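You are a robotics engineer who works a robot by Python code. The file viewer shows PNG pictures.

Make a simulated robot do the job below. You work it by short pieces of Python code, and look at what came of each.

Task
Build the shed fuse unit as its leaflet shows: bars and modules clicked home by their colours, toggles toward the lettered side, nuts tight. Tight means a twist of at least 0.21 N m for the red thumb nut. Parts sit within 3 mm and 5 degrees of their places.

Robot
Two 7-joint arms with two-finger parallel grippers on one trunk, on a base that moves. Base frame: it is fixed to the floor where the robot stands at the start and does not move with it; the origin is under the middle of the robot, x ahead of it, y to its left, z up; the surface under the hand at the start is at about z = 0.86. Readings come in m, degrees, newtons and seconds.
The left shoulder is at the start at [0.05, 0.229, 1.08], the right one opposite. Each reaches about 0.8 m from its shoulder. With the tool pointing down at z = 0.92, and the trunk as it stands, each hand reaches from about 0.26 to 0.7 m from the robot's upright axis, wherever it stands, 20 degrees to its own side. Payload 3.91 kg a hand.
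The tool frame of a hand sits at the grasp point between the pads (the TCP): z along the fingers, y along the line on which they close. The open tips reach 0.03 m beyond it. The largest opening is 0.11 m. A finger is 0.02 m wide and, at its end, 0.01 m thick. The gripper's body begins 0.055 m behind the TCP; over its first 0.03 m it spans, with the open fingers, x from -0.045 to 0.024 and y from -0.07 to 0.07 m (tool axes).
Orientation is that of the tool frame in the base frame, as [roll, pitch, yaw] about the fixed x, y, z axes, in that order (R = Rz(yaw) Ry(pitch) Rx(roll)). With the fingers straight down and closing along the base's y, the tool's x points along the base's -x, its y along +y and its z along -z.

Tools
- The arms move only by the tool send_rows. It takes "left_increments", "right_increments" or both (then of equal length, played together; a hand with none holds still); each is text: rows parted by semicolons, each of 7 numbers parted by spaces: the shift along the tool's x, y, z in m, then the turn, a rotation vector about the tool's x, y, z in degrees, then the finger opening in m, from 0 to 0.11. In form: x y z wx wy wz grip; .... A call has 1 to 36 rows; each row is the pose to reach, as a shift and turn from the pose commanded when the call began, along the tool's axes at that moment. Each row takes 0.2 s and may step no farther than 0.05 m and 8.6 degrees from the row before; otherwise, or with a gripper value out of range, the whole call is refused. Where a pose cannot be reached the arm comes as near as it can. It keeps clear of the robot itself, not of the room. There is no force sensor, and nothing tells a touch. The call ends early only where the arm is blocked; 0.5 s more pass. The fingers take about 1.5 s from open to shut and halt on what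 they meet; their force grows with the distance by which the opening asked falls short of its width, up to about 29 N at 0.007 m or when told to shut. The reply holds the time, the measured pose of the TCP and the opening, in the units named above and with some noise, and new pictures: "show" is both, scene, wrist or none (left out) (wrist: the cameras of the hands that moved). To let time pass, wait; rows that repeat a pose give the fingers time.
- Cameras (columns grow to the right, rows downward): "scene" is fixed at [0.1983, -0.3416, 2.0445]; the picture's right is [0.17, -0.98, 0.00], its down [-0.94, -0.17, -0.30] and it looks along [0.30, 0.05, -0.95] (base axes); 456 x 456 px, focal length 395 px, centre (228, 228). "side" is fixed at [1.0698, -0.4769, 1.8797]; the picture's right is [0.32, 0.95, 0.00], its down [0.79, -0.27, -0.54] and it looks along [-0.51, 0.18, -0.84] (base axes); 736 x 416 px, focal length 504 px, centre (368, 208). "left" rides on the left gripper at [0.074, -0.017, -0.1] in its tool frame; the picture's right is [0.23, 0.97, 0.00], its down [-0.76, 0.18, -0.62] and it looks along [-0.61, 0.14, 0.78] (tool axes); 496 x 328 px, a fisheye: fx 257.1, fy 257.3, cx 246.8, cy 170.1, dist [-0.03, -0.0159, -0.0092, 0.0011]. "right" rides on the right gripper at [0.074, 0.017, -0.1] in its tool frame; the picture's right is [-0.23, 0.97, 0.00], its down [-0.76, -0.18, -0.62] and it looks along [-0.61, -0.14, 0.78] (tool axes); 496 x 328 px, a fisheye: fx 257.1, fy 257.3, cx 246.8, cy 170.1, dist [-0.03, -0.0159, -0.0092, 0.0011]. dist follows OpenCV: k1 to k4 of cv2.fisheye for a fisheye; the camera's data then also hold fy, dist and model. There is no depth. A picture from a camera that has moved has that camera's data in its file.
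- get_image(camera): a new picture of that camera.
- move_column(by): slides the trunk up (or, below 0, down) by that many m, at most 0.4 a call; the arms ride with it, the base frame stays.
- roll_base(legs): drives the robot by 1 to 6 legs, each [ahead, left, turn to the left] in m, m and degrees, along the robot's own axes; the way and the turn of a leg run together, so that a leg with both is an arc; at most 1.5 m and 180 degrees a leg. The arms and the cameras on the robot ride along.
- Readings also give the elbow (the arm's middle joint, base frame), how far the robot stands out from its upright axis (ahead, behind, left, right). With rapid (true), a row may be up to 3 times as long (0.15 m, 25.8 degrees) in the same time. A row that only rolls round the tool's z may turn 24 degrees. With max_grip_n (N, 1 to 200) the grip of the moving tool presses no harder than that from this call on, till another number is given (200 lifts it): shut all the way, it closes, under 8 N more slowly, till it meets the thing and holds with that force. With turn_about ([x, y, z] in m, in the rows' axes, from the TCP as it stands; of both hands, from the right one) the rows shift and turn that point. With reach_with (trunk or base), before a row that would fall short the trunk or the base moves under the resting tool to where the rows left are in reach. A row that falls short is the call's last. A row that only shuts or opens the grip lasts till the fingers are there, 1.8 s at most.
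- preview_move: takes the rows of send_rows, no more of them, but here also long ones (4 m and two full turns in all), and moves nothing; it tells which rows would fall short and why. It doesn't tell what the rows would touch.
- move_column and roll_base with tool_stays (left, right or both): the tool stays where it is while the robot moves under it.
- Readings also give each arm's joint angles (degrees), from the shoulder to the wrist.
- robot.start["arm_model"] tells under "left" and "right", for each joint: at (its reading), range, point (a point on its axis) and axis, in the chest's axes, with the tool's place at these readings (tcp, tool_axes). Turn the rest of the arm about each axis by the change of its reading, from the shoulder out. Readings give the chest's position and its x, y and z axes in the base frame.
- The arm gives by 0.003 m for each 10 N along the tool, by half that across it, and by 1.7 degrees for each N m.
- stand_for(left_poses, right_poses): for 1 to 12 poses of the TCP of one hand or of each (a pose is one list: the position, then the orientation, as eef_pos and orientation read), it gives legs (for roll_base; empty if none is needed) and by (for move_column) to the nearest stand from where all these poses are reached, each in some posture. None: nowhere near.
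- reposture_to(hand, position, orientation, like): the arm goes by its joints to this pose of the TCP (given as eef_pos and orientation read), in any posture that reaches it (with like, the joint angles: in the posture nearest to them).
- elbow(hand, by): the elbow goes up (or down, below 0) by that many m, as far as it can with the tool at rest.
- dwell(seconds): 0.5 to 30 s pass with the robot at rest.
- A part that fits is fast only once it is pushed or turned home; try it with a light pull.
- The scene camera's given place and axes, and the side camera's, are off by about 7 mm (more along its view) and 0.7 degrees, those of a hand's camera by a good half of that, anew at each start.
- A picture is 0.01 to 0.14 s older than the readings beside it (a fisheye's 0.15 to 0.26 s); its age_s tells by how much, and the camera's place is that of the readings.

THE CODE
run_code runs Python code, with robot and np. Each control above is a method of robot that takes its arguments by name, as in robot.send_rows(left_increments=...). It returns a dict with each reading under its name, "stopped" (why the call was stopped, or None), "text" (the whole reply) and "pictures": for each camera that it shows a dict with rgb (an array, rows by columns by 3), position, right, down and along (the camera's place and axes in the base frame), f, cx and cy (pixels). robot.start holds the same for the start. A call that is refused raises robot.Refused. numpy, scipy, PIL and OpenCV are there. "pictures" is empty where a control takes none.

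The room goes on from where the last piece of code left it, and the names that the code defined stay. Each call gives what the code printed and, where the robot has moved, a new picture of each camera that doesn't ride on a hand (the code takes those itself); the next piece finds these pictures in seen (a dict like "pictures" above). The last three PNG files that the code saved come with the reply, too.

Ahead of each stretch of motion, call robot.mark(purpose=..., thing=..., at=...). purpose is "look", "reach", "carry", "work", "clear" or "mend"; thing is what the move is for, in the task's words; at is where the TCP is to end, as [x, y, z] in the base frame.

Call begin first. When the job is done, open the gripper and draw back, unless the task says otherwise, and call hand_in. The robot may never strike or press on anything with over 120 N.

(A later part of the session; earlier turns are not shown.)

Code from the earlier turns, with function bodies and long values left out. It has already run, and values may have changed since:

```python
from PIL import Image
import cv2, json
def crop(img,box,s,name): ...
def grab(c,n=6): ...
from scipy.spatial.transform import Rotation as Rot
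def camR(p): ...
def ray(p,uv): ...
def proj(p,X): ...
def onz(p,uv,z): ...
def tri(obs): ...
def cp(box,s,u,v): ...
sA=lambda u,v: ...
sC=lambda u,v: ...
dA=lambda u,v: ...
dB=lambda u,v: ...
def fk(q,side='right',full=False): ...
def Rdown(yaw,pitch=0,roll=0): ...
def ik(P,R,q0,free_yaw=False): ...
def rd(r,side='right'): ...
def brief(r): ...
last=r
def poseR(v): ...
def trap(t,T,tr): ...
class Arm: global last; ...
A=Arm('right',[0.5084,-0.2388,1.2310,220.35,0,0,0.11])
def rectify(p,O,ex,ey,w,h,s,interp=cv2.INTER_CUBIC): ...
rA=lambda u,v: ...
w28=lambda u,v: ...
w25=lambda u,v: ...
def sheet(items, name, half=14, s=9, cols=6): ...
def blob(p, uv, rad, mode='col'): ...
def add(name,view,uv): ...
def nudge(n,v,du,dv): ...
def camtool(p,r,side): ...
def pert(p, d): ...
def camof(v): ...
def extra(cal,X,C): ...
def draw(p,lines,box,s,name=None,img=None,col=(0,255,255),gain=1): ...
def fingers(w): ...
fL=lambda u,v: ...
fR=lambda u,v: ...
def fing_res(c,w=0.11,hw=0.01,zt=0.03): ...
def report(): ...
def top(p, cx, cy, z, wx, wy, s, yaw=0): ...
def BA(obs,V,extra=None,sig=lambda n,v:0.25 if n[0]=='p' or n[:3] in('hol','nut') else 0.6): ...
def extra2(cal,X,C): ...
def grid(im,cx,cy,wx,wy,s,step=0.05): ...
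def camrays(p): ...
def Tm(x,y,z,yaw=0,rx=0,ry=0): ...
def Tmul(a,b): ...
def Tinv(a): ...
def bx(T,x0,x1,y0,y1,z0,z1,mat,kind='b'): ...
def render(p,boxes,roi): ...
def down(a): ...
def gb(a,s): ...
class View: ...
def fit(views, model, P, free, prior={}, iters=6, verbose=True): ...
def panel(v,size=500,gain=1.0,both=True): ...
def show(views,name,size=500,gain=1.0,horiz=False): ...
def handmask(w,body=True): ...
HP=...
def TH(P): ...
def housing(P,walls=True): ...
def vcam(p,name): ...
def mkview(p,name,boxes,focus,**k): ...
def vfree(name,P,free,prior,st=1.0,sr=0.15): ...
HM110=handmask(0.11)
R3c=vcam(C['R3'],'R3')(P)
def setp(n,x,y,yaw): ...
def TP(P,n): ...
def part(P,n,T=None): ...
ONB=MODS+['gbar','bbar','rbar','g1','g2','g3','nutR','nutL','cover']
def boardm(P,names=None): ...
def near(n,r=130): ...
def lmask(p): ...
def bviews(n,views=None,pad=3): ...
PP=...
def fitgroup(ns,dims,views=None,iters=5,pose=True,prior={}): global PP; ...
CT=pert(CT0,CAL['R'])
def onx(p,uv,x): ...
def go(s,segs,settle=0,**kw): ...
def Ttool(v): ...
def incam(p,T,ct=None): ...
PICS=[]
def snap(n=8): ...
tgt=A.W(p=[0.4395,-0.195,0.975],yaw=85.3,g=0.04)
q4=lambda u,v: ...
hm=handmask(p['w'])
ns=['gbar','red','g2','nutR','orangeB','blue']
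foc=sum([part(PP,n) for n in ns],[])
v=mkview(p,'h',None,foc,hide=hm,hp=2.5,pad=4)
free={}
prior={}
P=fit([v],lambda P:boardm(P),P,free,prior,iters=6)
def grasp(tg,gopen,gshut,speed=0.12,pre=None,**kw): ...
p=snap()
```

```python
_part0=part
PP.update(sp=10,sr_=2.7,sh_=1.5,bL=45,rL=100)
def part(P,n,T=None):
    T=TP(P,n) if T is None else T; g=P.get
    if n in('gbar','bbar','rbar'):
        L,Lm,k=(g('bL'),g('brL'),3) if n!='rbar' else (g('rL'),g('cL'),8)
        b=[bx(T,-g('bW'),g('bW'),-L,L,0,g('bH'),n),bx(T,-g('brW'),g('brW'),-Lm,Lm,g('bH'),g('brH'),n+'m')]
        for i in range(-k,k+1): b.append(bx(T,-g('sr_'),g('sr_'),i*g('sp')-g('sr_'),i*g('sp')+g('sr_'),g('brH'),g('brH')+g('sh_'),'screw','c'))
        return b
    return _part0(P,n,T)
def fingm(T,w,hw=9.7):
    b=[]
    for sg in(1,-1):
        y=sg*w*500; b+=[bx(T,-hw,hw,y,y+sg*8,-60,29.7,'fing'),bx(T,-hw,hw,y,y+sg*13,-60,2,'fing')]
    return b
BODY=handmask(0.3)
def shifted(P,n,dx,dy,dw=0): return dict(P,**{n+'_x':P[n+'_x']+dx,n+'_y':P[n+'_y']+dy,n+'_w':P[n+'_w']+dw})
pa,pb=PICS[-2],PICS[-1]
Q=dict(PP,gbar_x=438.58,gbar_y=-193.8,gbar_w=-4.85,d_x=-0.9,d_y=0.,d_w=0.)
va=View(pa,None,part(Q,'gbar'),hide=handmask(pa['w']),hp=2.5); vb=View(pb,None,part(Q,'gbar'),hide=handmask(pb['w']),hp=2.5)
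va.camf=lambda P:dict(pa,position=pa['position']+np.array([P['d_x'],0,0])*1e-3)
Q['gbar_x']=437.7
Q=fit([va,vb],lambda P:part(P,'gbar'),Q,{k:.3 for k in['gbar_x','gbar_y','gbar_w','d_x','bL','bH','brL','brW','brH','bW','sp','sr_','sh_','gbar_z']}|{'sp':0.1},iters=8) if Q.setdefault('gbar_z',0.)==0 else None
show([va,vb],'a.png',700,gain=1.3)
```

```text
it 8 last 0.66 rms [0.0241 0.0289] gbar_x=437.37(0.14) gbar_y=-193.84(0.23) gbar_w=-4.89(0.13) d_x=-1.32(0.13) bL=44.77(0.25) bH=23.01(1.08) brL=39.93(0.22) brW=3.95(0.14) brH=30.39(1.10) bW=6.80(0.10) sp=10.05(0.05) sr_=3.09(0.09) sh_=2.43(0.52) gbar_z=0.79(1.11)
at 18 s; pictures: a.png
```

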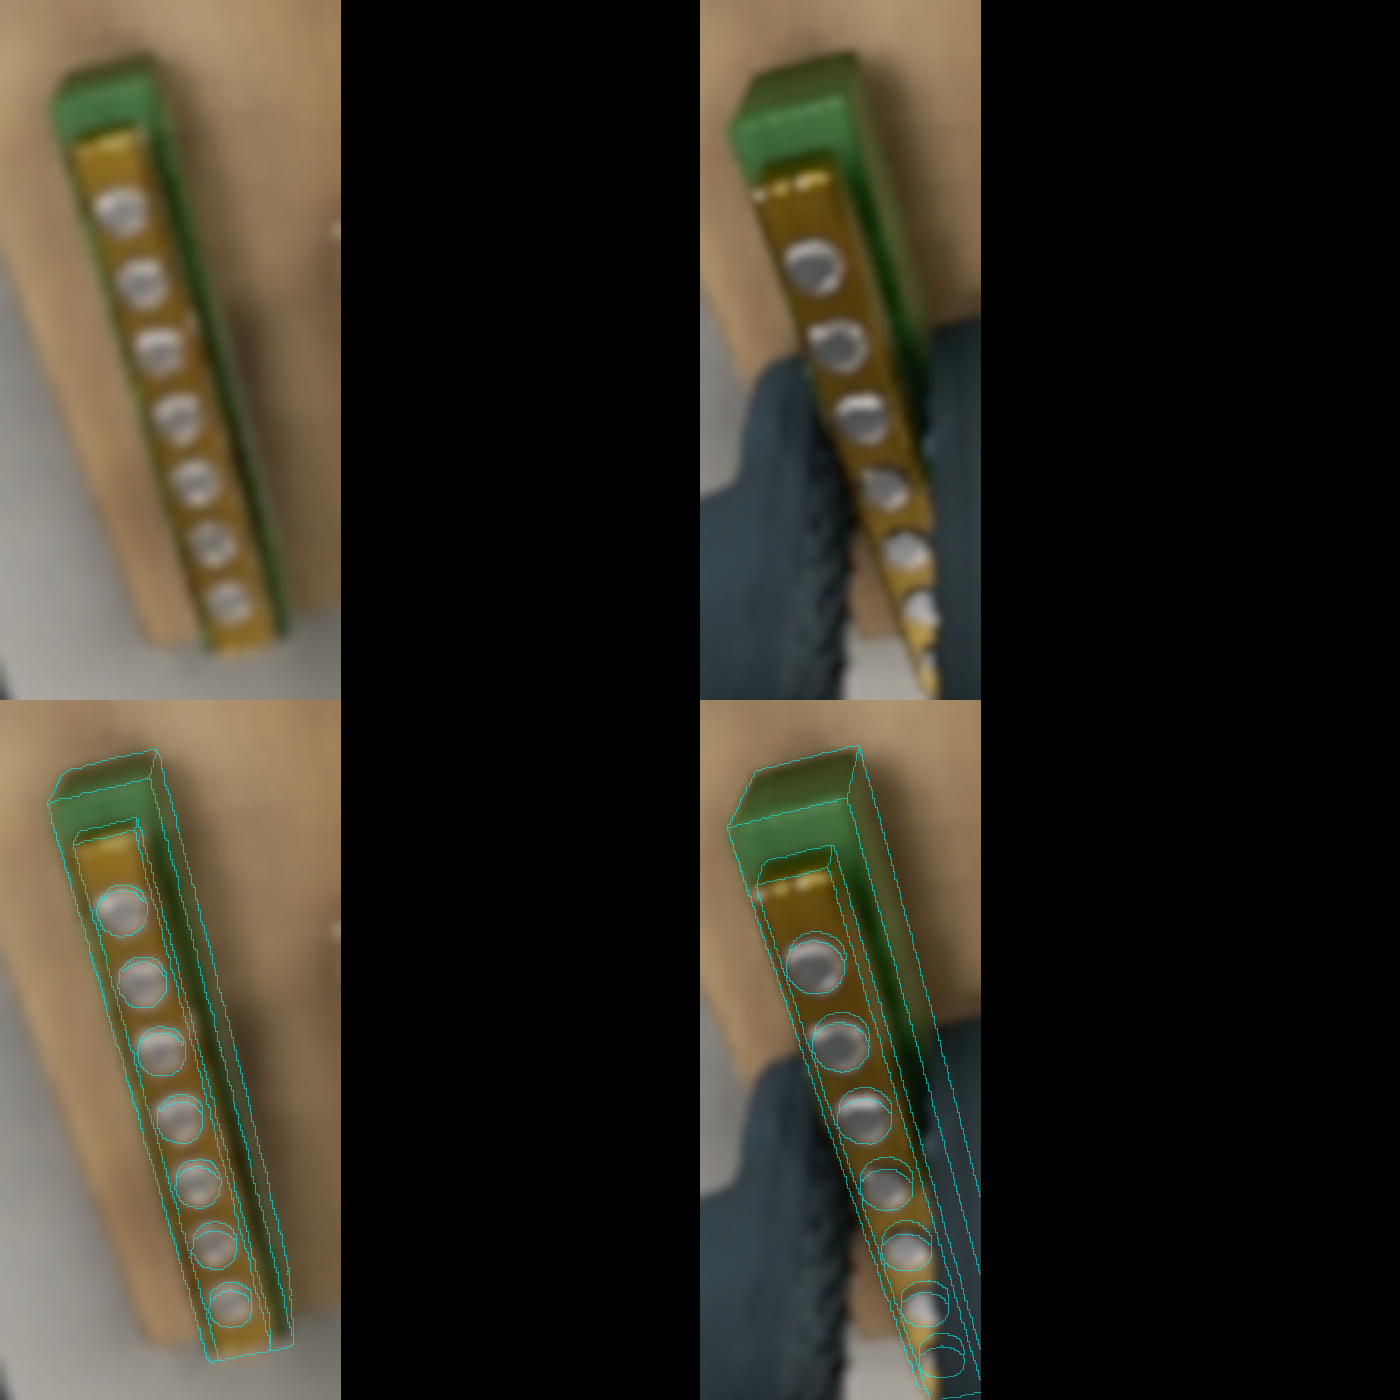

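```python
PP.update(bH=23.6,brH=31.2,brL=40,brW=4,sr_=3.05,sh_=2.3,bW=6.9)
def Hpt(a,b,z=0,P=None):
    R,t=TH(P or HP); return R@np.array([a,b,z])*1e-3+t
def Hpose(a,b,z=0,w=0,P=None): return Tmul(TH(P or HP),Tm(a/1e3,b/1e3,z/1e3,w))
def hold(n,Q): 
    global HELD,GT
    HELD=n; GT=Tmul(Tinv(Ttool(A.v)),TP(Q,n)); print('in hand: origin',np.round(GT[1]*1e3,2),'\n',np.round(GT[0],4))
def toolfor(Tp,yaw_near,GT_=None):
    R,t=Tmul(Tp,Tinv(GT if GT_ is None else GT_))
    # R = Rz(yaw) diag(1,-1,-1) Rx(roll) Ry(pitch)
    e=Rot.from_matrix(R@np.diag([1,-1,-1.])).as_euler('ZXY',degrees=True)
    yaw=e[0]+360*np.round((yaw_near-e[0])/360); v=A.W(p=t,yaw=yaw,roll=e[1],pitch=-e[2])
    assert np.abs(poseR(v)-R).max()<1e-6; return v
Q['gbar_z']=0.1; hold('gbar',Q)
tg=toolfor(Hpose(68.6,-70,16),88); tg[:2]-=0.0012; print(tg)
def carry(tg,zc,lift_ov=0.45,drop_ov=0.45,vdown=0.12,via=None):
    up=A.W(z=zc); over=A.W(tg,z=zc)
    return [(up,0.18)]+([(via,0.235,lift_ov),(over,0.235,0.4)] if via is not None else [(over,0.235,lift_ov)])+[(tg,vdown,drop_ov)]
sg=carry(tg,0.99); print(np.round(A.traj(sg)[:,:4],3)); A.preview(sg)
```

```text
in hand: origin [ 1.13 -0.42 40.9 ] 
 [[-0.0006  1.      0.    ]
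 [ 1.      0.0006  0.    ]
 [ 0.      0.     -1.    ]]
[ 0.6118 -0.7044  0.9216 88.0189 -0.      0.      0.004 ]
[[ 0.438 -0.195  0.913 85.15 ]
 [ 0.438 -0.195  0.938 85.15 ]
 [ 0.44  -0.201  0.97  85.186]
 [ 0.449 -0.228  0.987 85.334]
 [ 0.463 -0.269  0.99  85.568]
 [ 0.478 -0.312  0.99  85.808]
 [ 0.492 -0.354  0.99  86.047]
 [ 0.507 -0.397  0.99  86.287]
 [ 0.521 -0.439  0.99  86.526]
 [ 0.536 -0.482  0.99  86.766]
 [ 0.55  -0.524  0.99  87.005]
 [ 0.565 -0.567  0.99  87.245]
 [ 0.579 -0.609  0.99  87.484]
 [ 0.594 -0.652  0.99  87.724]
 [ 0.606 -0.688  0.984 87.925]
 [ 0.612 -0.704  0.966 88.014]
 [ 0.612 -0.704  0.943 88.019]
 [ 0.612 -0.704  0.927 88.019]
 [ 0.612 -0.704  0.922 88.019]]
19 rows: every row is in reach
at 18 s; pictures: scene, side
```

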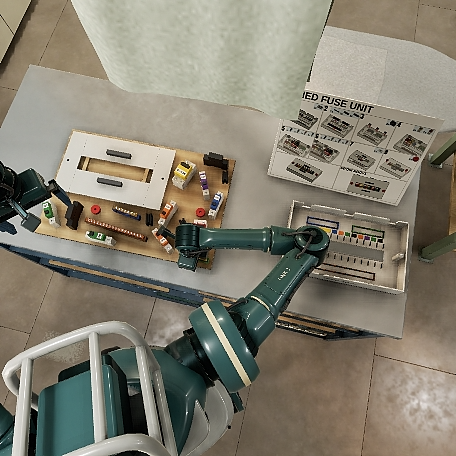

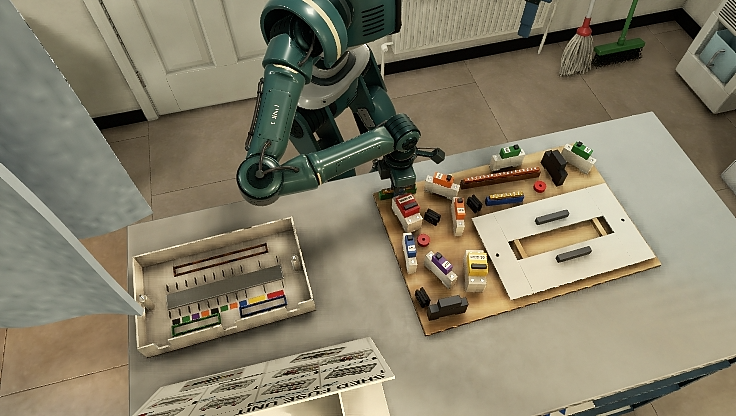

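```python
robot.mark(purpose='carry',thing='green bar',at=[0.612,-0.704,0.906])
r=A.go(sg,settle=2)
p=snap(); crop(p['rgb'],(60,0,440,240),4,'a.png')
def heldT(P,v):
    # held part: nominal grip, with small corrections in the part's own frame
    return Tmul(Tmul(Ttool(v),GT),Tm(P['o_x']/1e3,P['o_y']/1e3,P['o_z']/1e3,P['o_w'],P['o_rx'],P['o_ry']))
PLACED={}
def placedm(P): return [b for n,(a,b_,z,w) in PLACED.items() for b in part(P,n,Hpose(a,b_,z,w,P))]
def measure(p,hfree=('hx','hy','hz','hyaw'),ofree=('o_x','o_y','o_w'),name='b.png',H0=None,iters=7,prior={},gain=1.3,ofocus=None):
    P=dict(PP); P.update(H0 or HP); P.update(o_x=0.,o_y=0.,o_z=0.,o_w=0.,o_rx=0.,o_ry=0.)
    hm=handmask(p['w'])
    mdl=lambda P: housing(P)+placedm(P)+(part(P,HELD,heldT(P,p['cmd'])) if HELD else [])
    foc=housing(P,walls=False)[1:]+(ofocus or [])+(part(P,HELD,heldT(P,p['cmd'])) if HELD else [])
    v=View(p,None,foc,hide=hm,hp=2.5,pad=5)
    free={k:(0.1 if k=='hyaw' else 0.3) for k in list(hfree)+(list(ofree) if HELD else [])}
    P=fit([v],mdl,P,free,prior,iters=iters)
    Image.fromarray(panel(v,1400,gain,both=False)[:int(1400*(v.roi[3]-v.roi[1])/max(v.roi[2]-v.roi[0],v.roi[3]-v.roi[1]))]).save(name)
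    if HELD:
        R,t=Tmul(Tinv(TH(P)),heldT(P,p['cmd'])); print('held part in housing frame: a,b,z',np.round(t*1e3,2),'yaw,ry,rx',np.round(Rot.from_matrix(R).as_euler('ZYX',degrees=True),2))
    return P
M=measure(p,H0=dict(HP,hx=HP['hx']-1.2,hy=HP['hy']-1.2))
```

```text
t 22.2 cmd [ 0.6118 -0.7044  0.9216 88.0189  0.      0.      0.004 ] err mm [-0.6  1.4  0.3] deg [ 0.1  -0.   -0.22] w 0.0135 
   q [55.1, 109.4, -96.7, 62.6, -58.5, 61.8, -103.1] elb [0.3552, -0.6161, 1.2454] chest z 1.1979
it 6 last 0.03 rms [0.0247] hx=545.67(0.05) hy=-632.52(0.03) hz=863.30(0.06) hyaw=-1.55(0.02) o_x=-0.43(0.09) o_y=0.21(0.09) o_w=-0.83(0.16)
held part in housing frame: a,b,z [ 67.2  -68.72  17.35] yaw,ry,rx [-1.3  0.   0. ]
at 22 s; pictures: scene, side, a.png, b.png
```

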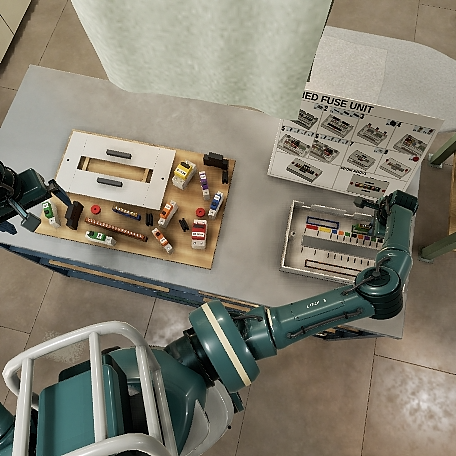

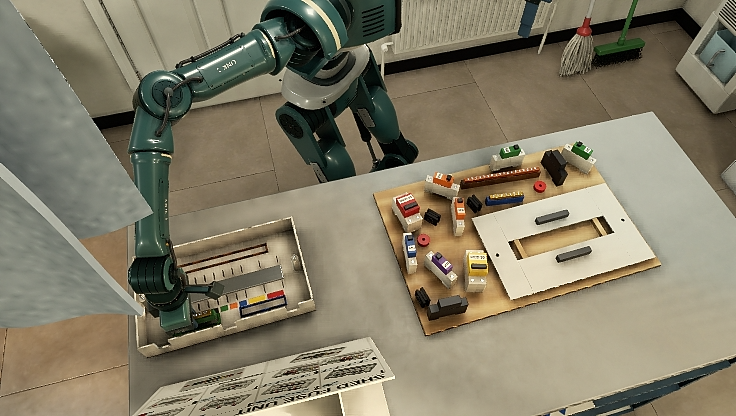

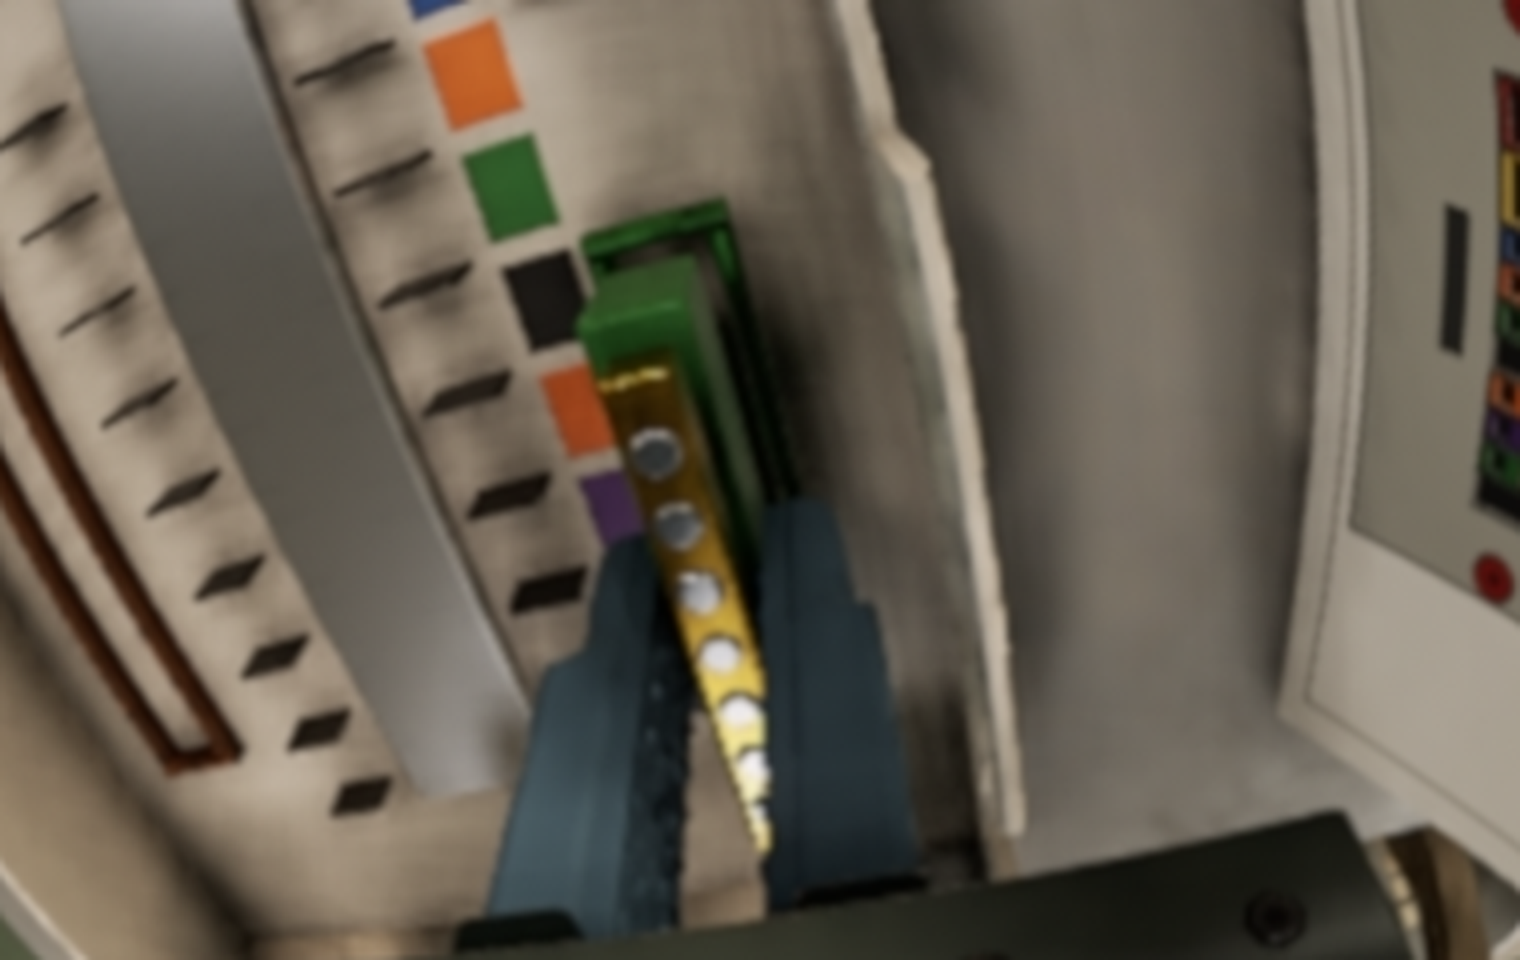

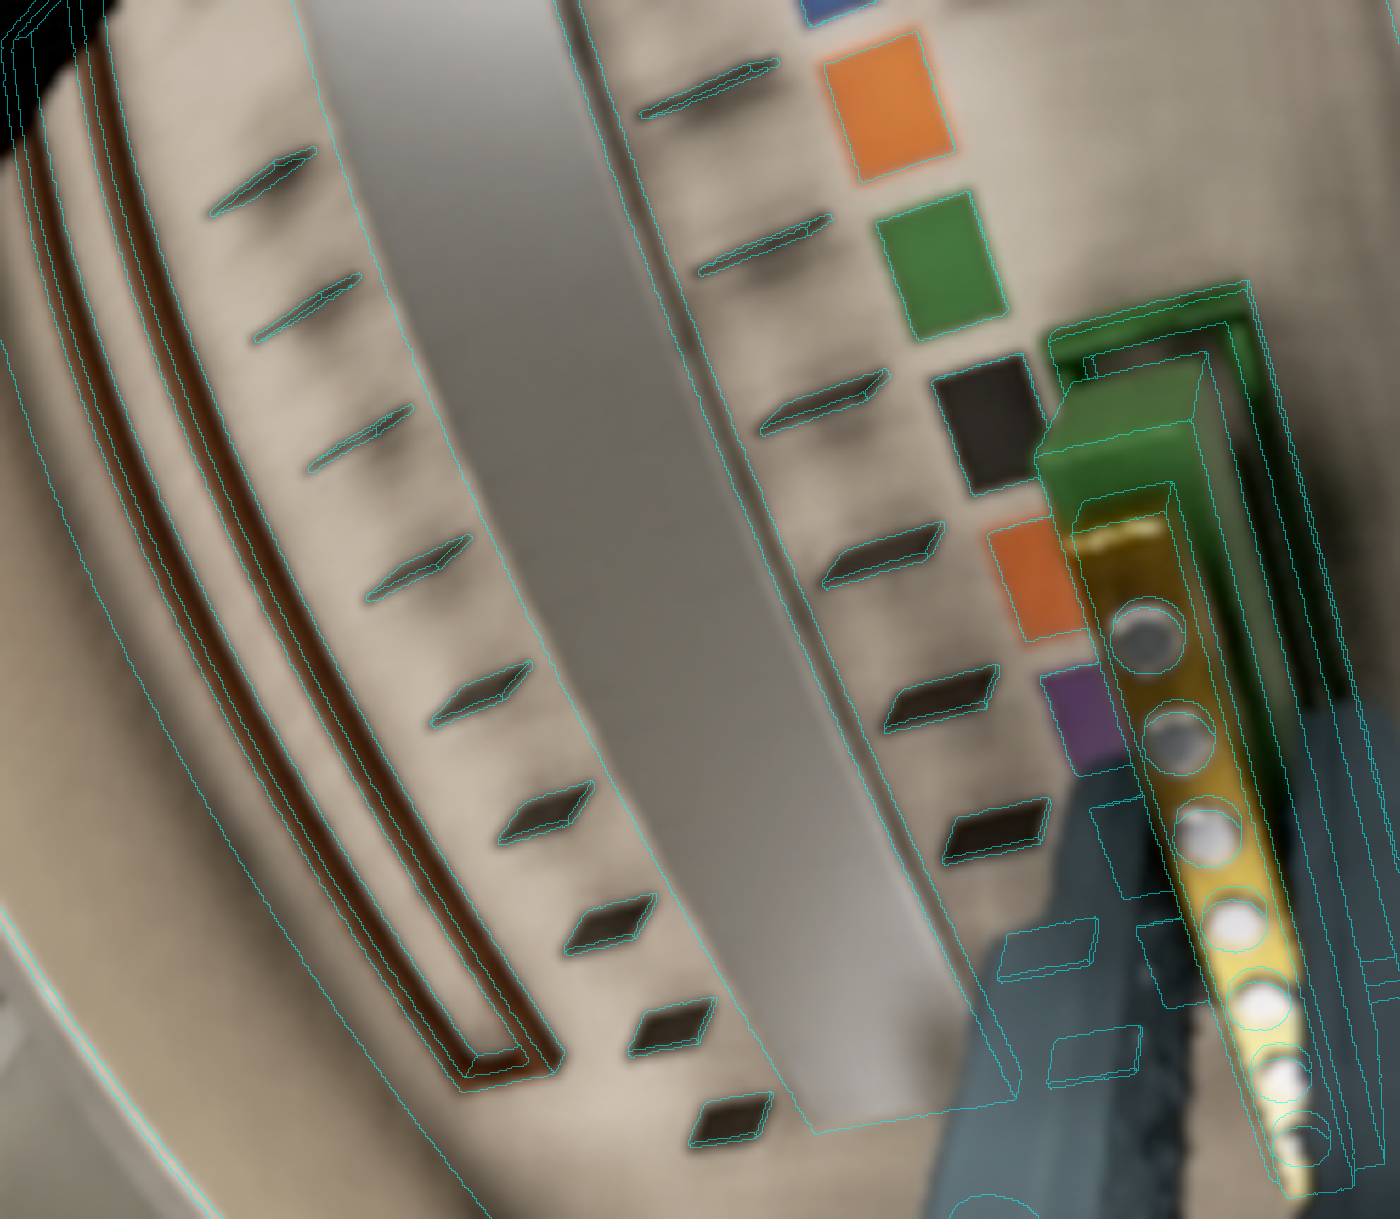

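```python
def TH(P): return Tm(P['hx']/1e3,P['hy']/1e3,P['hz']/1e3,P['hyaw'],P.get('hrx',0),P.get('hry',0))
pg=PICS[-1]
P=dict(M,o_x=0.,o_y=0.,o_w=0.); free={k:0.3 for k in ['ribh','rib0','rib1','railw','raill','railh','pa','pw','pg','fa','fh','fw','bl','ba','wa','wh']}; prior={}
mdl=lambda P: housing(P)+part(P,'gbar',heldT(P,pg['cmd']))
hb=housing(P)
barm=cv2.dilate((down((render(pg,part(P,'gbar',heldT(P,pg['cmd'])),(0,0,496,328))>0).astype(np.float32))>0).astype(np.uint8),np.ones((3,3),np.uint8))>0
v1=mkview(pg,'g',None,hb,hide=handmask(pg['w'])|barm,hp=2.5); v2=mkview(R3c,'R3',None,hb,hide=HM110,hp=2.5)
vfree('g',P,free,prior,3,1); vfree('R3',P,free,prior,5,1)
for i,d in enumerate([0.85,2.8,1.4]): pass
P=fit([v1,v2],housing,P,free,prior,iters=5)
cg=v1.cam(P)
print('cam shift',(cg['position']-pg['position'])*1e3,'rot world deg',Rot.from_matrix(camR(cg).T@camR(pg)).as_rotvec(degrees=True))
R,t=Tmul(Tinv(TH(P)),(camR(cg).T,cg['position'])); Tc=(camR(CT).T,CT['position'])
Tt=Tmul((R,t),Tinv(Tc)); Tb=Tmul(Tt,GT); print('bar in housing',Tb[1]*1e3,Rot.from_matrix(Tb[0]).as_euler('ZYX',degrees=True))
print('near bottom edge',(Tb[0]@[0,0.045,0]+Tb[1])*1e3)
PG=P
```

```text
it 5 last 0.68 rms [0.0179 0.0262] ribh=10.63(0.10) rib0=24.40(0.06) rib1=38.07(0.06) railw=17.60(0.04) raill=124.39(0.22) railh=3.82(0.12) pa=48.23(0.05) pw=5.86(0.03) pg=2.14(0.04) fa=68.69(0.08) fh=5.70(0.05) fw=8.09(0.02) bl=101.31(0.10) ba=68.40(0.06) wa=105.60(0.04) wh=47.71(0.07) v_g_0=0.90(0.07) v_g_1=0.30(0.07) v_g_2=0.01(0.06) v_g_3=0.11(0.02) v_g_4=-0.13(0.02) v_g_5=-0.01(0.01) v_R3_0=-1.61(0.10) v_R3_1=1.39(0.11) v_R3_2=-0.05(0.07) v_R3_3=-0.04(0.02) v_R3_4=0.25(0.02) v_R3_5=-0.35(0.02)
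cam shift [ 0.8027 -0.4744  0.1725] rot world deg [ 0.1301  0.0757 -0.0781]
bar in housing [ 68.1395 -69.0377  17.3867] [-0.5473  0.0804  0.1273]
near bottom edge [ 68.5695 -24.0398  17.4866]
at 22 s; pictures: none, as the robot has not moved
```

```python
HP.update({k:PG[k] for k in ['ribh','rib0','rib1','railw','raill','railh','pa','pw','pg','fh']}); HP.update(fa=68.6,ba=68.5,wa=105,railw=17.5)
def shiftH(v,da,db,dz=0,dw=0):
    v=np.array(v,float); c,s_=np.cos(np.radians(-2)),np.sin(np.radians(-2)); v[0]+=(c*da-s_*db)/1e3; v[1]+=(s_*da+c*db)/1e3; v[2]+=dz/1e3; v[3]+=dw; return v
al=shiftH(A.v,0.5,-1.1,-7,0.55); seat=shiftH(al,0,0,-10.4); prs=shiftH(seat,0,0,-6.5)
robot.mark(purpose='work',thing='press the green bar home',at=list(seat[:3]))
r=A.go([(al,0.03),(prs,0.025,0.2)],settle=2)
p=snap(); crop(p['rgb'],(60,0,440,240),4,'a.png')
H1=dict(HP,hx=545.67,hy=-632.52,hz=863.3,hyaw=-1.55)
M=measure(p,H0=dict(H1,hz=863.3-6),ofree=('o_z',))
```

```text
t 24.3 cmd [ 0.6123 -0.7055  0.8977 88.5689  0.      0.      0.004 ] err mm [-0.3  0.9  6.5] deg [ 0.1  -0.   -0.27] w 0.0135 
   q [55.8, 107.0, -100.4, 60.3, -56.1, 59.6, -105.1] elb [0.3656, -0.6129, 1.2361] chest z 1.1999
it 5 last 0.04 rms [0.0231] hx=544.80(0.03) hy=-632.93(0.02) hz=856.75(0.04) hyaw=-1.37(0.02) o_z=-0.32(0.16)
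held part in housing frame: a,b,z [ 68.76 -69.82  -0.31] yaw,ry,rx [-0.09  0.    0.  ]
at 24 s; pictures: scene, side, a.png, b.png
```

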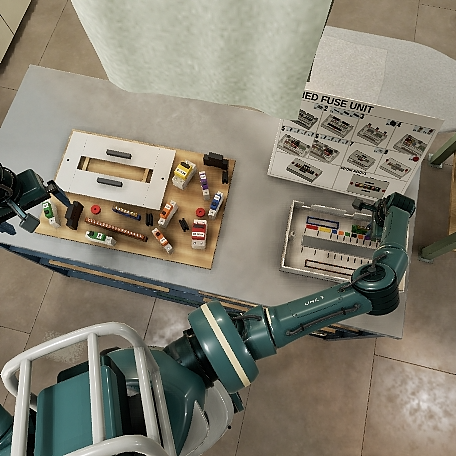

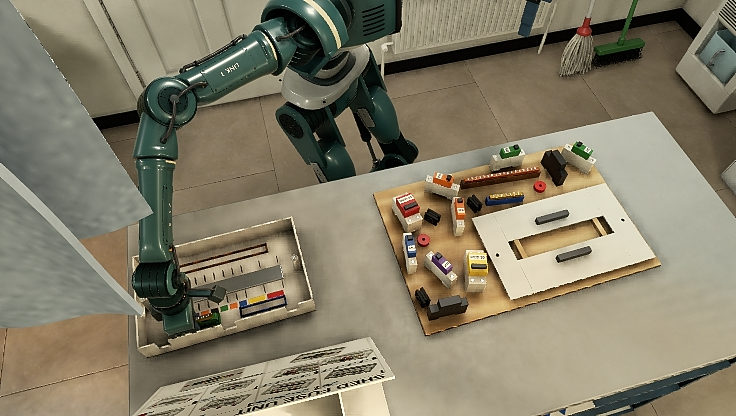

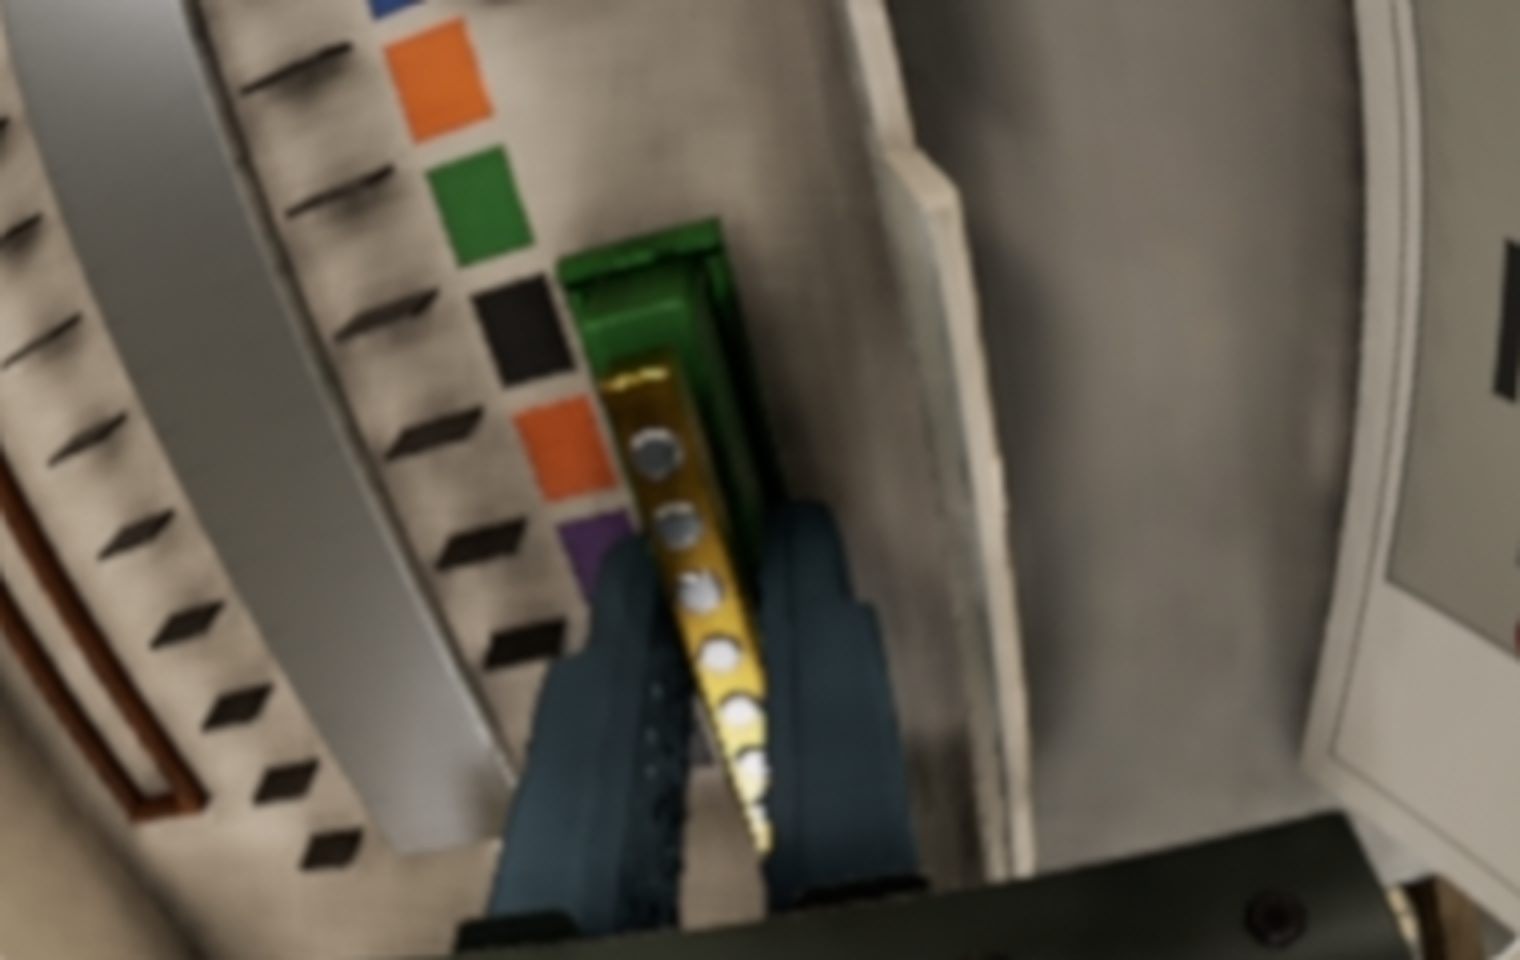

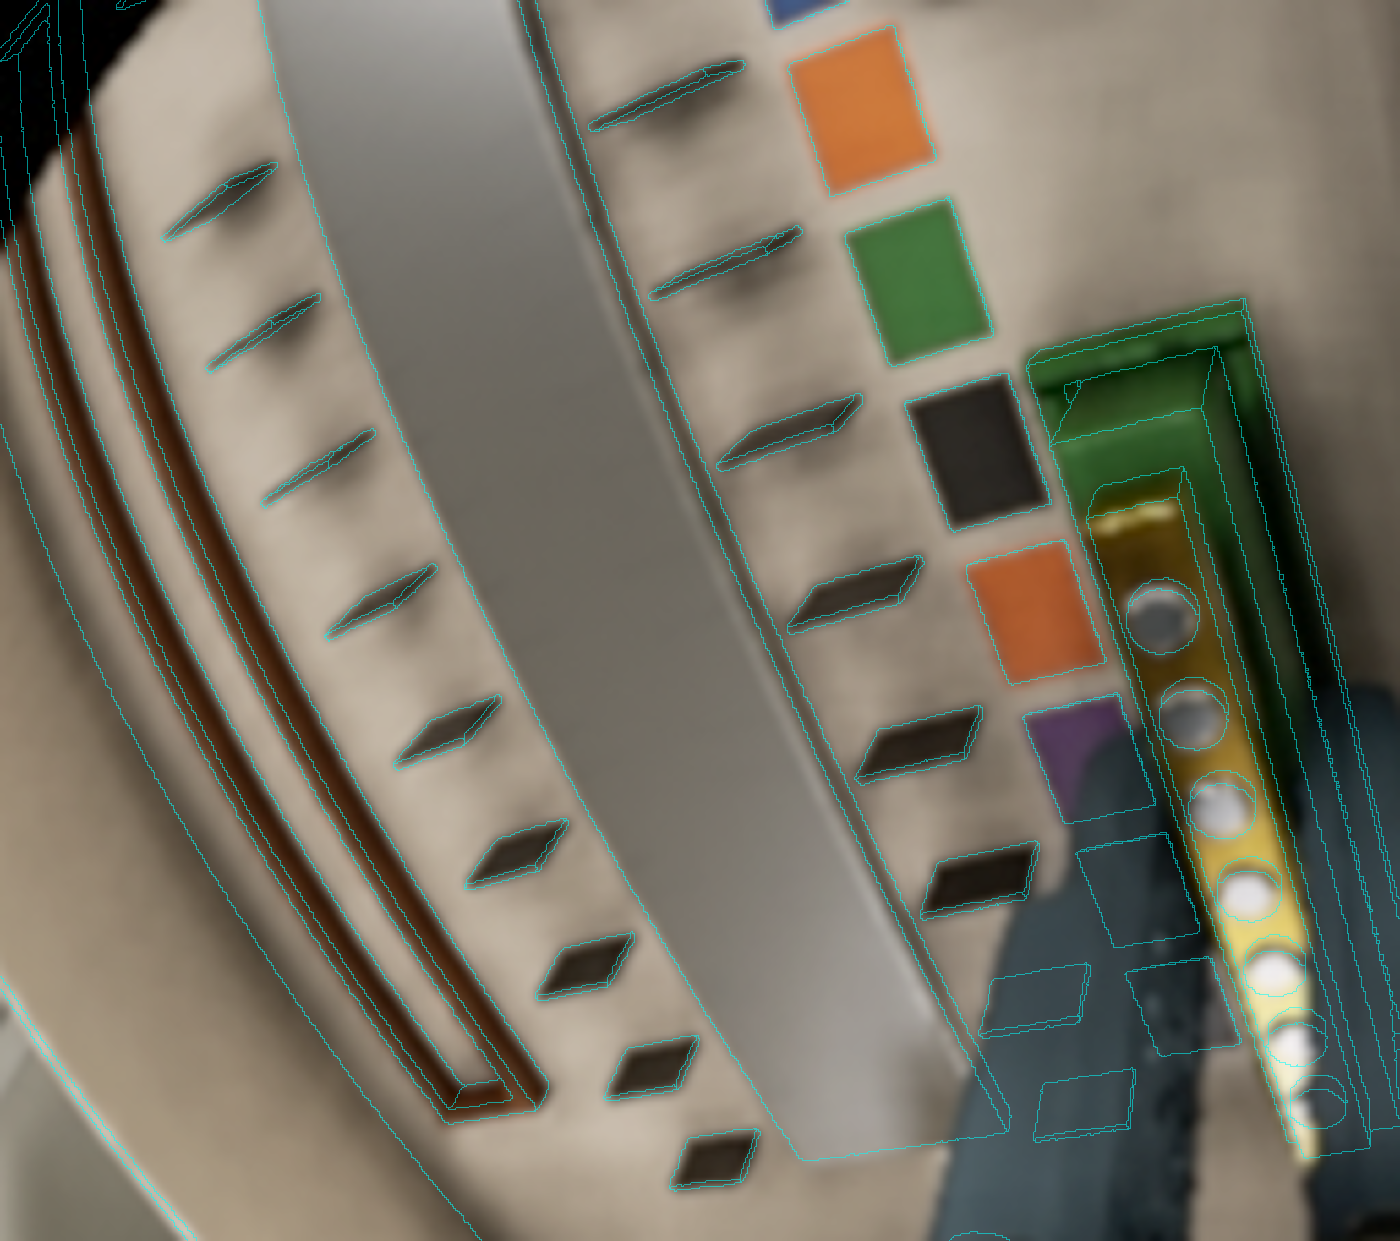

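```python
robot.mark(purpose='work',thing='light pull on the green bar',at=list(seat[:3]))
r=A.go([(shiftH(seat,0,0,2.0),0.03)],settle=2)
p=snap()
M=measure(p,H0=dict(H1,hz=863.3+1),ofree=('o_z',))
```

```text
t 25.6 cmd [ 0.6123 -0.7055  0.9062 88.5689  0.      0.      0.004 ] err mm [-0.3  1.  -2. ] deg [ 0.1  -0.   -0.27] w 0.0135 
   q [55.4, 107.6, -99.8, 61.2, -56.6, 59.5, -104.5] elb [0.3646, -0.6147, 1.2375] chest z 1.1983
it 4 last 0.08 rms [0.0231] hx=544.77(0.03) hy=-632.94(0.02) hz=865.15(0.04) hyaw=-1.37(0.02) o_z=-0.36(0.15)
held part in housing frame: a,b,z [ 68.78 -69.81  -0.25] yaw,ry,rx [-0.1  0.   0. ]
at 26 s; pictures: scene, side, b.png
```

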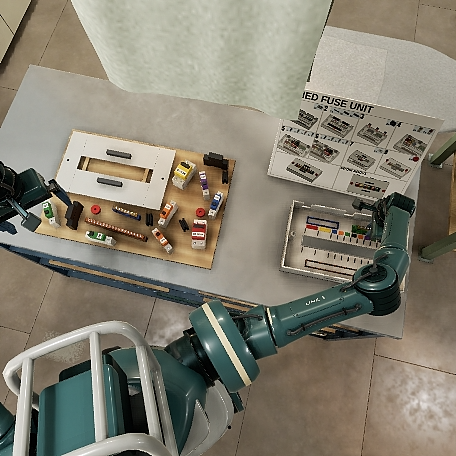

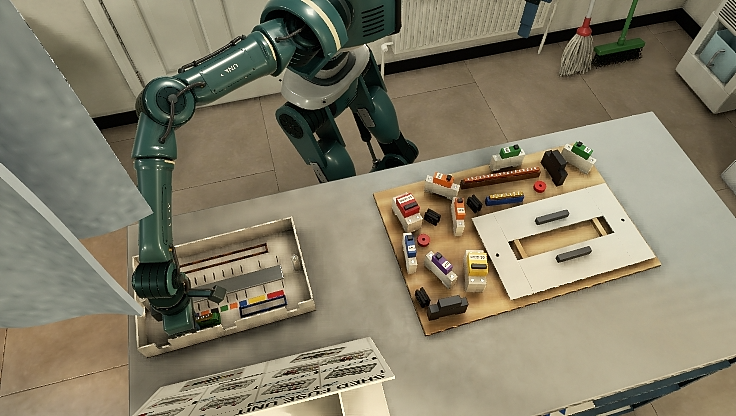

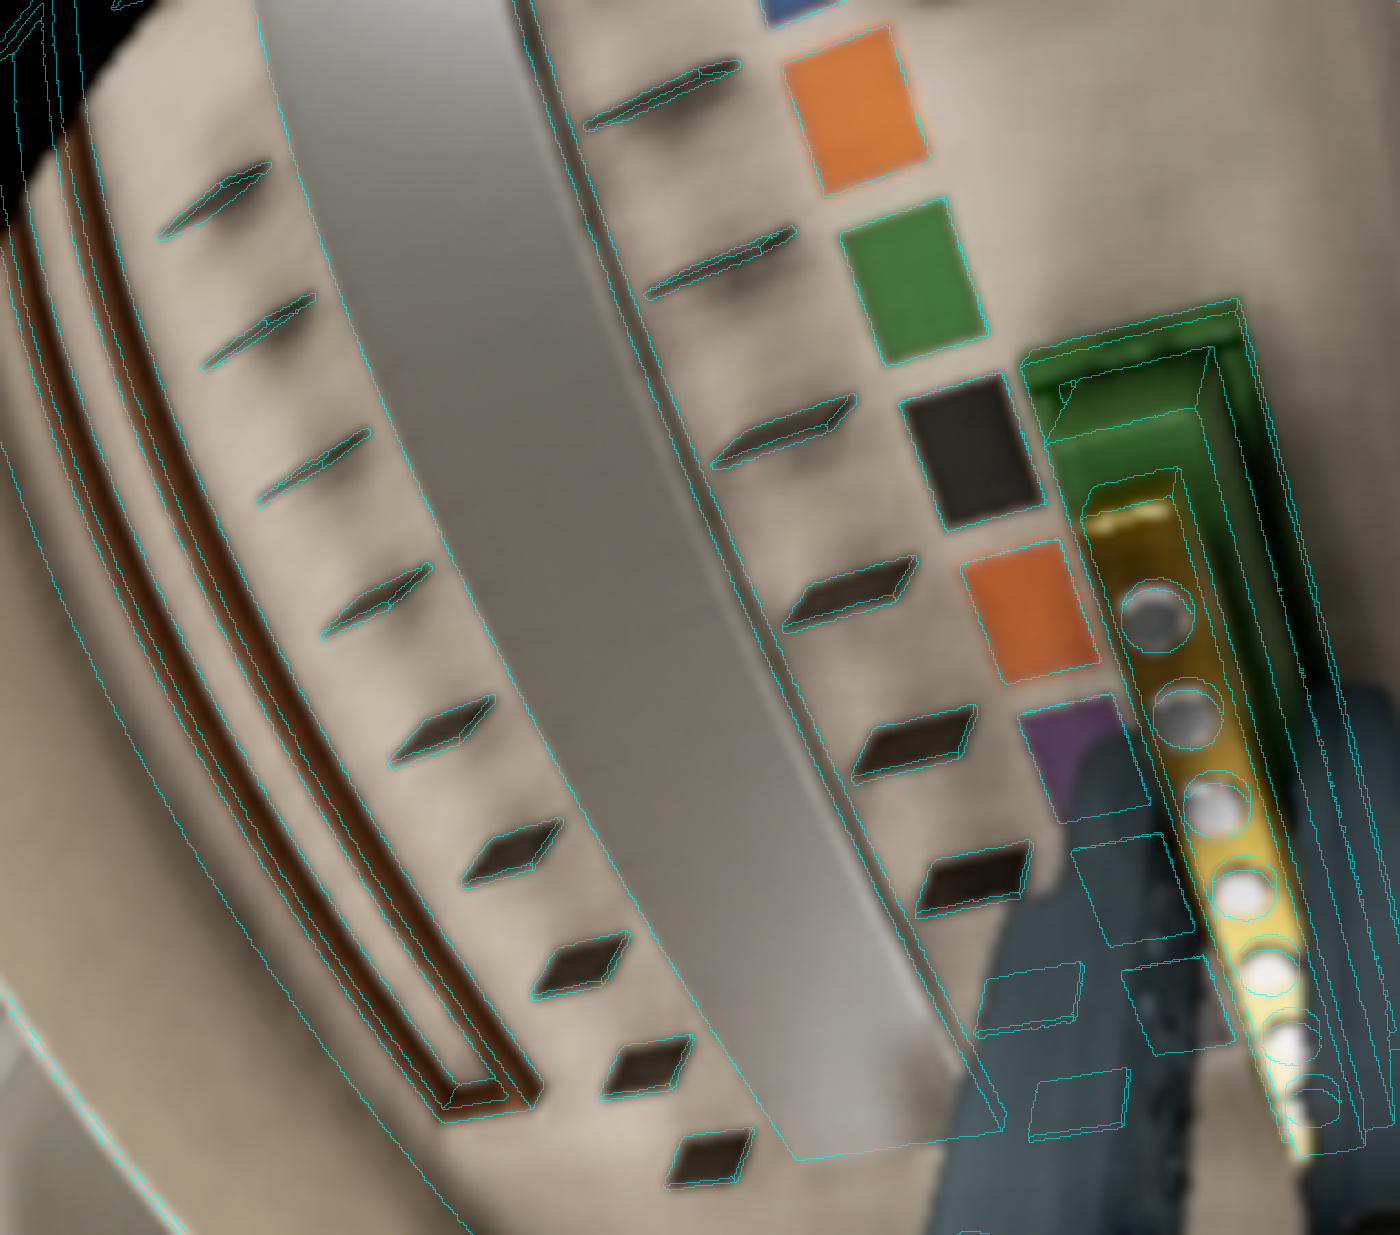

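```python
PLACED['gbar']=(68.6,-70,0,0); ONB.remove('gbar'); HELD=None
B=Arm('left',[0.3897,0.0863,1.2975,220.4,0,0,0.11])
def leave(gopen,tg,zc,lift_ov=0.45,drop_ov=0.45,vup=0.18,dry=False,via=None,vdown=0.15):
    o=A.W(g=gopen); v0=A.v.copy(); A.v=o.copy()
    sg=[(A.W(z=zc),vup)]
    if via is not None: sg+=[(A.W(via,z=zc),0.235,lift_ov),(A.W(tg,z=zc),0.235,0.4)]
    else: sg+=[(A.W(tg,z=zc),0.235,lift_ov)]
    if abs(tg[2]-zc)>1e-4: sg+=[(tg,vdown,drop_ov)]
    V_=A.traj(sg); A.v=v0
    return np.vstack([o,V_,V_[-1],V_[-1]])
def prev(V_):
    n=len(V_)
    if n>36: V_=V_[np.round(np.linspace(0,n-1,36)).astype(int)]
    t=robot.preview_move(right_increments=A.rows(V_))['text']; print(n,'rows:',t); return t.startswith('every row is in reach')
def run(V_,**kw):
    for ch in np.array_split(V_,int(np.ceil(len(V_)/36))):
        r=A.send(ch,**kw)
        if r['stopped']: break
    return r
OFF=np.array([-1.6,-1.5])
tg=A.W(p=[*(np.array([PP['bbar_x'],PP['bbar_y']])+OFF)/1e3,0.96],yaw=90+PP['bbar_w'],g=0.04)
V_=leave(0.024,tg,0.99); ok=prev(V_)
VL=B.traj([(B.W(p=[0.15,0.35,1.27],dyaw=35),0.18)]); VL=np.vstack([VL]+[VL[-1]]*(len(V_)-len(VL)))
print(robot.preview_move(left_increments=B.rows(VL))['text']); print(np.round(V_[:,[0,1,2,3,6]],3))
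```

```text
24 rows: every row is in reach
every row is in reach
[[ 0.612 -0.706  0.906 88.569  0.024]
 [ 0.612 -0.706  0.915 88.569  0.024]
 [ 0.612 -0.706  0.941 88.569  0.024]
 [ 0.611 -0.697  0.973 88.457  0.024]
 [ 0.608 -0.666  0.988 88.058  0.025]
 [ 0.604 -0.62   0.99  87.47   0.026]
 [ 0.6   -0.574  0.99  86.879  0.027]
 [ 0.595 -0.529  0.99  86.288  0.028]
 [ 0.591 -0.483  0.99  85.696  0.029]
 [ 0.587 -0.437  0.99  85.105  0.03 ]
 [ 0.582 -0.391  0.99  84.514  0.031]
 [ 0.578 -0.345  0.99  83.923  0.032]
 [ 0.573 -0.299  0.99  83.331  0.033]
 [ 0.569 -0.253  0.99  82.74   0.034]
 [ 0.565 -0.208  0.99  82.149  0.035]
 [ 0.56  -0.162  0.99  81.558  0.036]
 [ 0.556 -0.116  0.99  80.967  0.037]
 [ 0.551 -0.07   0.99  80.375  0.038]
 [ 0.547 -0.024  0.99  79.784  0.039]
 [ 0.543  0.017  0.984 79.25   0.04 ]
 [ 0.541  0.038  0.967 78.987  0.04 ]
 [ 0.541  0.04   0.96  78.963  0.04 ]
 [ 0.541  0.04   0.96  78.963  0.04 ]
 [ 0.541  0.04   0.96  78.963  0.04 ]]
at 26 s; pictures: scene, side
```

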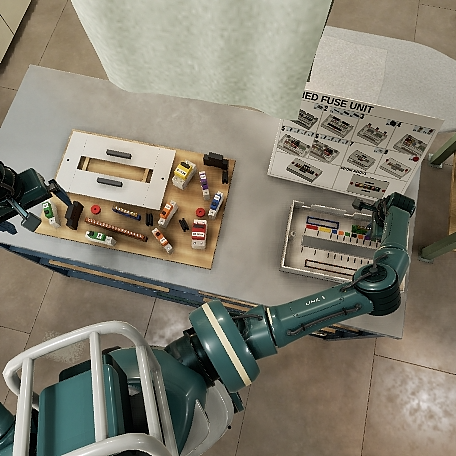

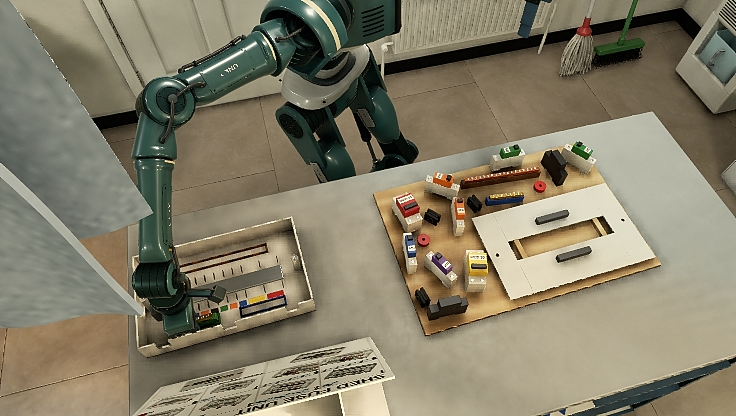

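```python
VL=np.vstack([B.v,VL[:-1]])
robot.mark(purpose='reach',thing='blue bar',at=[float(tg[0]),float(tg[1]),0.905])
r=A.send(V_,left_increments=B.rows(VL)); B.v=VL[-1].copy(); print(r['left_eef_pos'],r['left_elbow'])
def locate(n,p=None,name='b.png',extra=(),gain=1.3,others=True):
    p=p or PICS[-1]; hm=handmask(p['w'])
    Q=dict(PP); Q.setdefault(n+'_z',0.)
    # first the whole neighbourhood (gives the arm's local offset), then the part itself
    nb_=near(n,150); foc=sum([part(Q,m) for m in nb_ if m!='cover' or n=='cover'],[])
    v=View(p,None,foc,hide=hm,hp=2.5,pad=4,camf=lambda P:dict(p,position=p['position']-np.array([P['e_x'],P['e_y'],P['e_z']])*1e-3))
    Q.update(e_x=OFF[0],e_y=OFF[1],e_z=0.)
    Q=fit([v],lambda P:boardm(P,nb_),Q,{'e_x':.4,'e_y':.4,'e_z':.4},{'e_z':1.0},iters=6)
    for m in nb_: Q[m+'_x']+=Q['e_x']; Q[m+'_y']+=Q['e_y']
    Q['bz']+=Q['e_z']
    v2=View(p,None,part(Q,n),hide=hm,hp=2.5,pad=4)
    fr={n+'_x':.3,n+'_y':.3}
    if n[:3]!='nut': fr[n+'_w']=.4 if n not in('rbar','cover') else .1
    for k in extra: fr[k]=.3
    Q=fit([v2],lambda P:boardm(P,nb_),Q,fr,iters=7)
    a=panel(v2,700,gain); Image.fromarray(np.hstack([a[:700],a[700:]])).save(name)
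    return Q
p=snap(); crop(p['rgb'],(60,0,440,240),3,'a.png'); Q=locate('bbar')
```

```text
t 30.8 cmd [ 0.541   0.0396  0.96   78.9625  0.      0.      0.04  ] err mm [1.2 1.2 0.9] deg [ 0.04 -0.31  0.14] w 0.04 
   q [70.0, 25.4, -66.6, 76.1, -111.5, 99.1, 6.5] elb [0.4995, -0.2529, 1.1115] chest z 1.2013
[0.1485, 0.3495, 1.2692] [-0.122, 0.2741, 1.349]
it 6 last 0.29 rms [0.0437] e_x=-3.68(0.13) e_y=-2.23(0.12) e_z=-2.63(0.27)
it 7 last 3.09 rms [0.0298] bbar_x=536.80(0.18) bbar_y=39.19(0.16) bbar_w=-9.84(0.31)
at 31 s; pictures: scene, side, a.png, b.png
```

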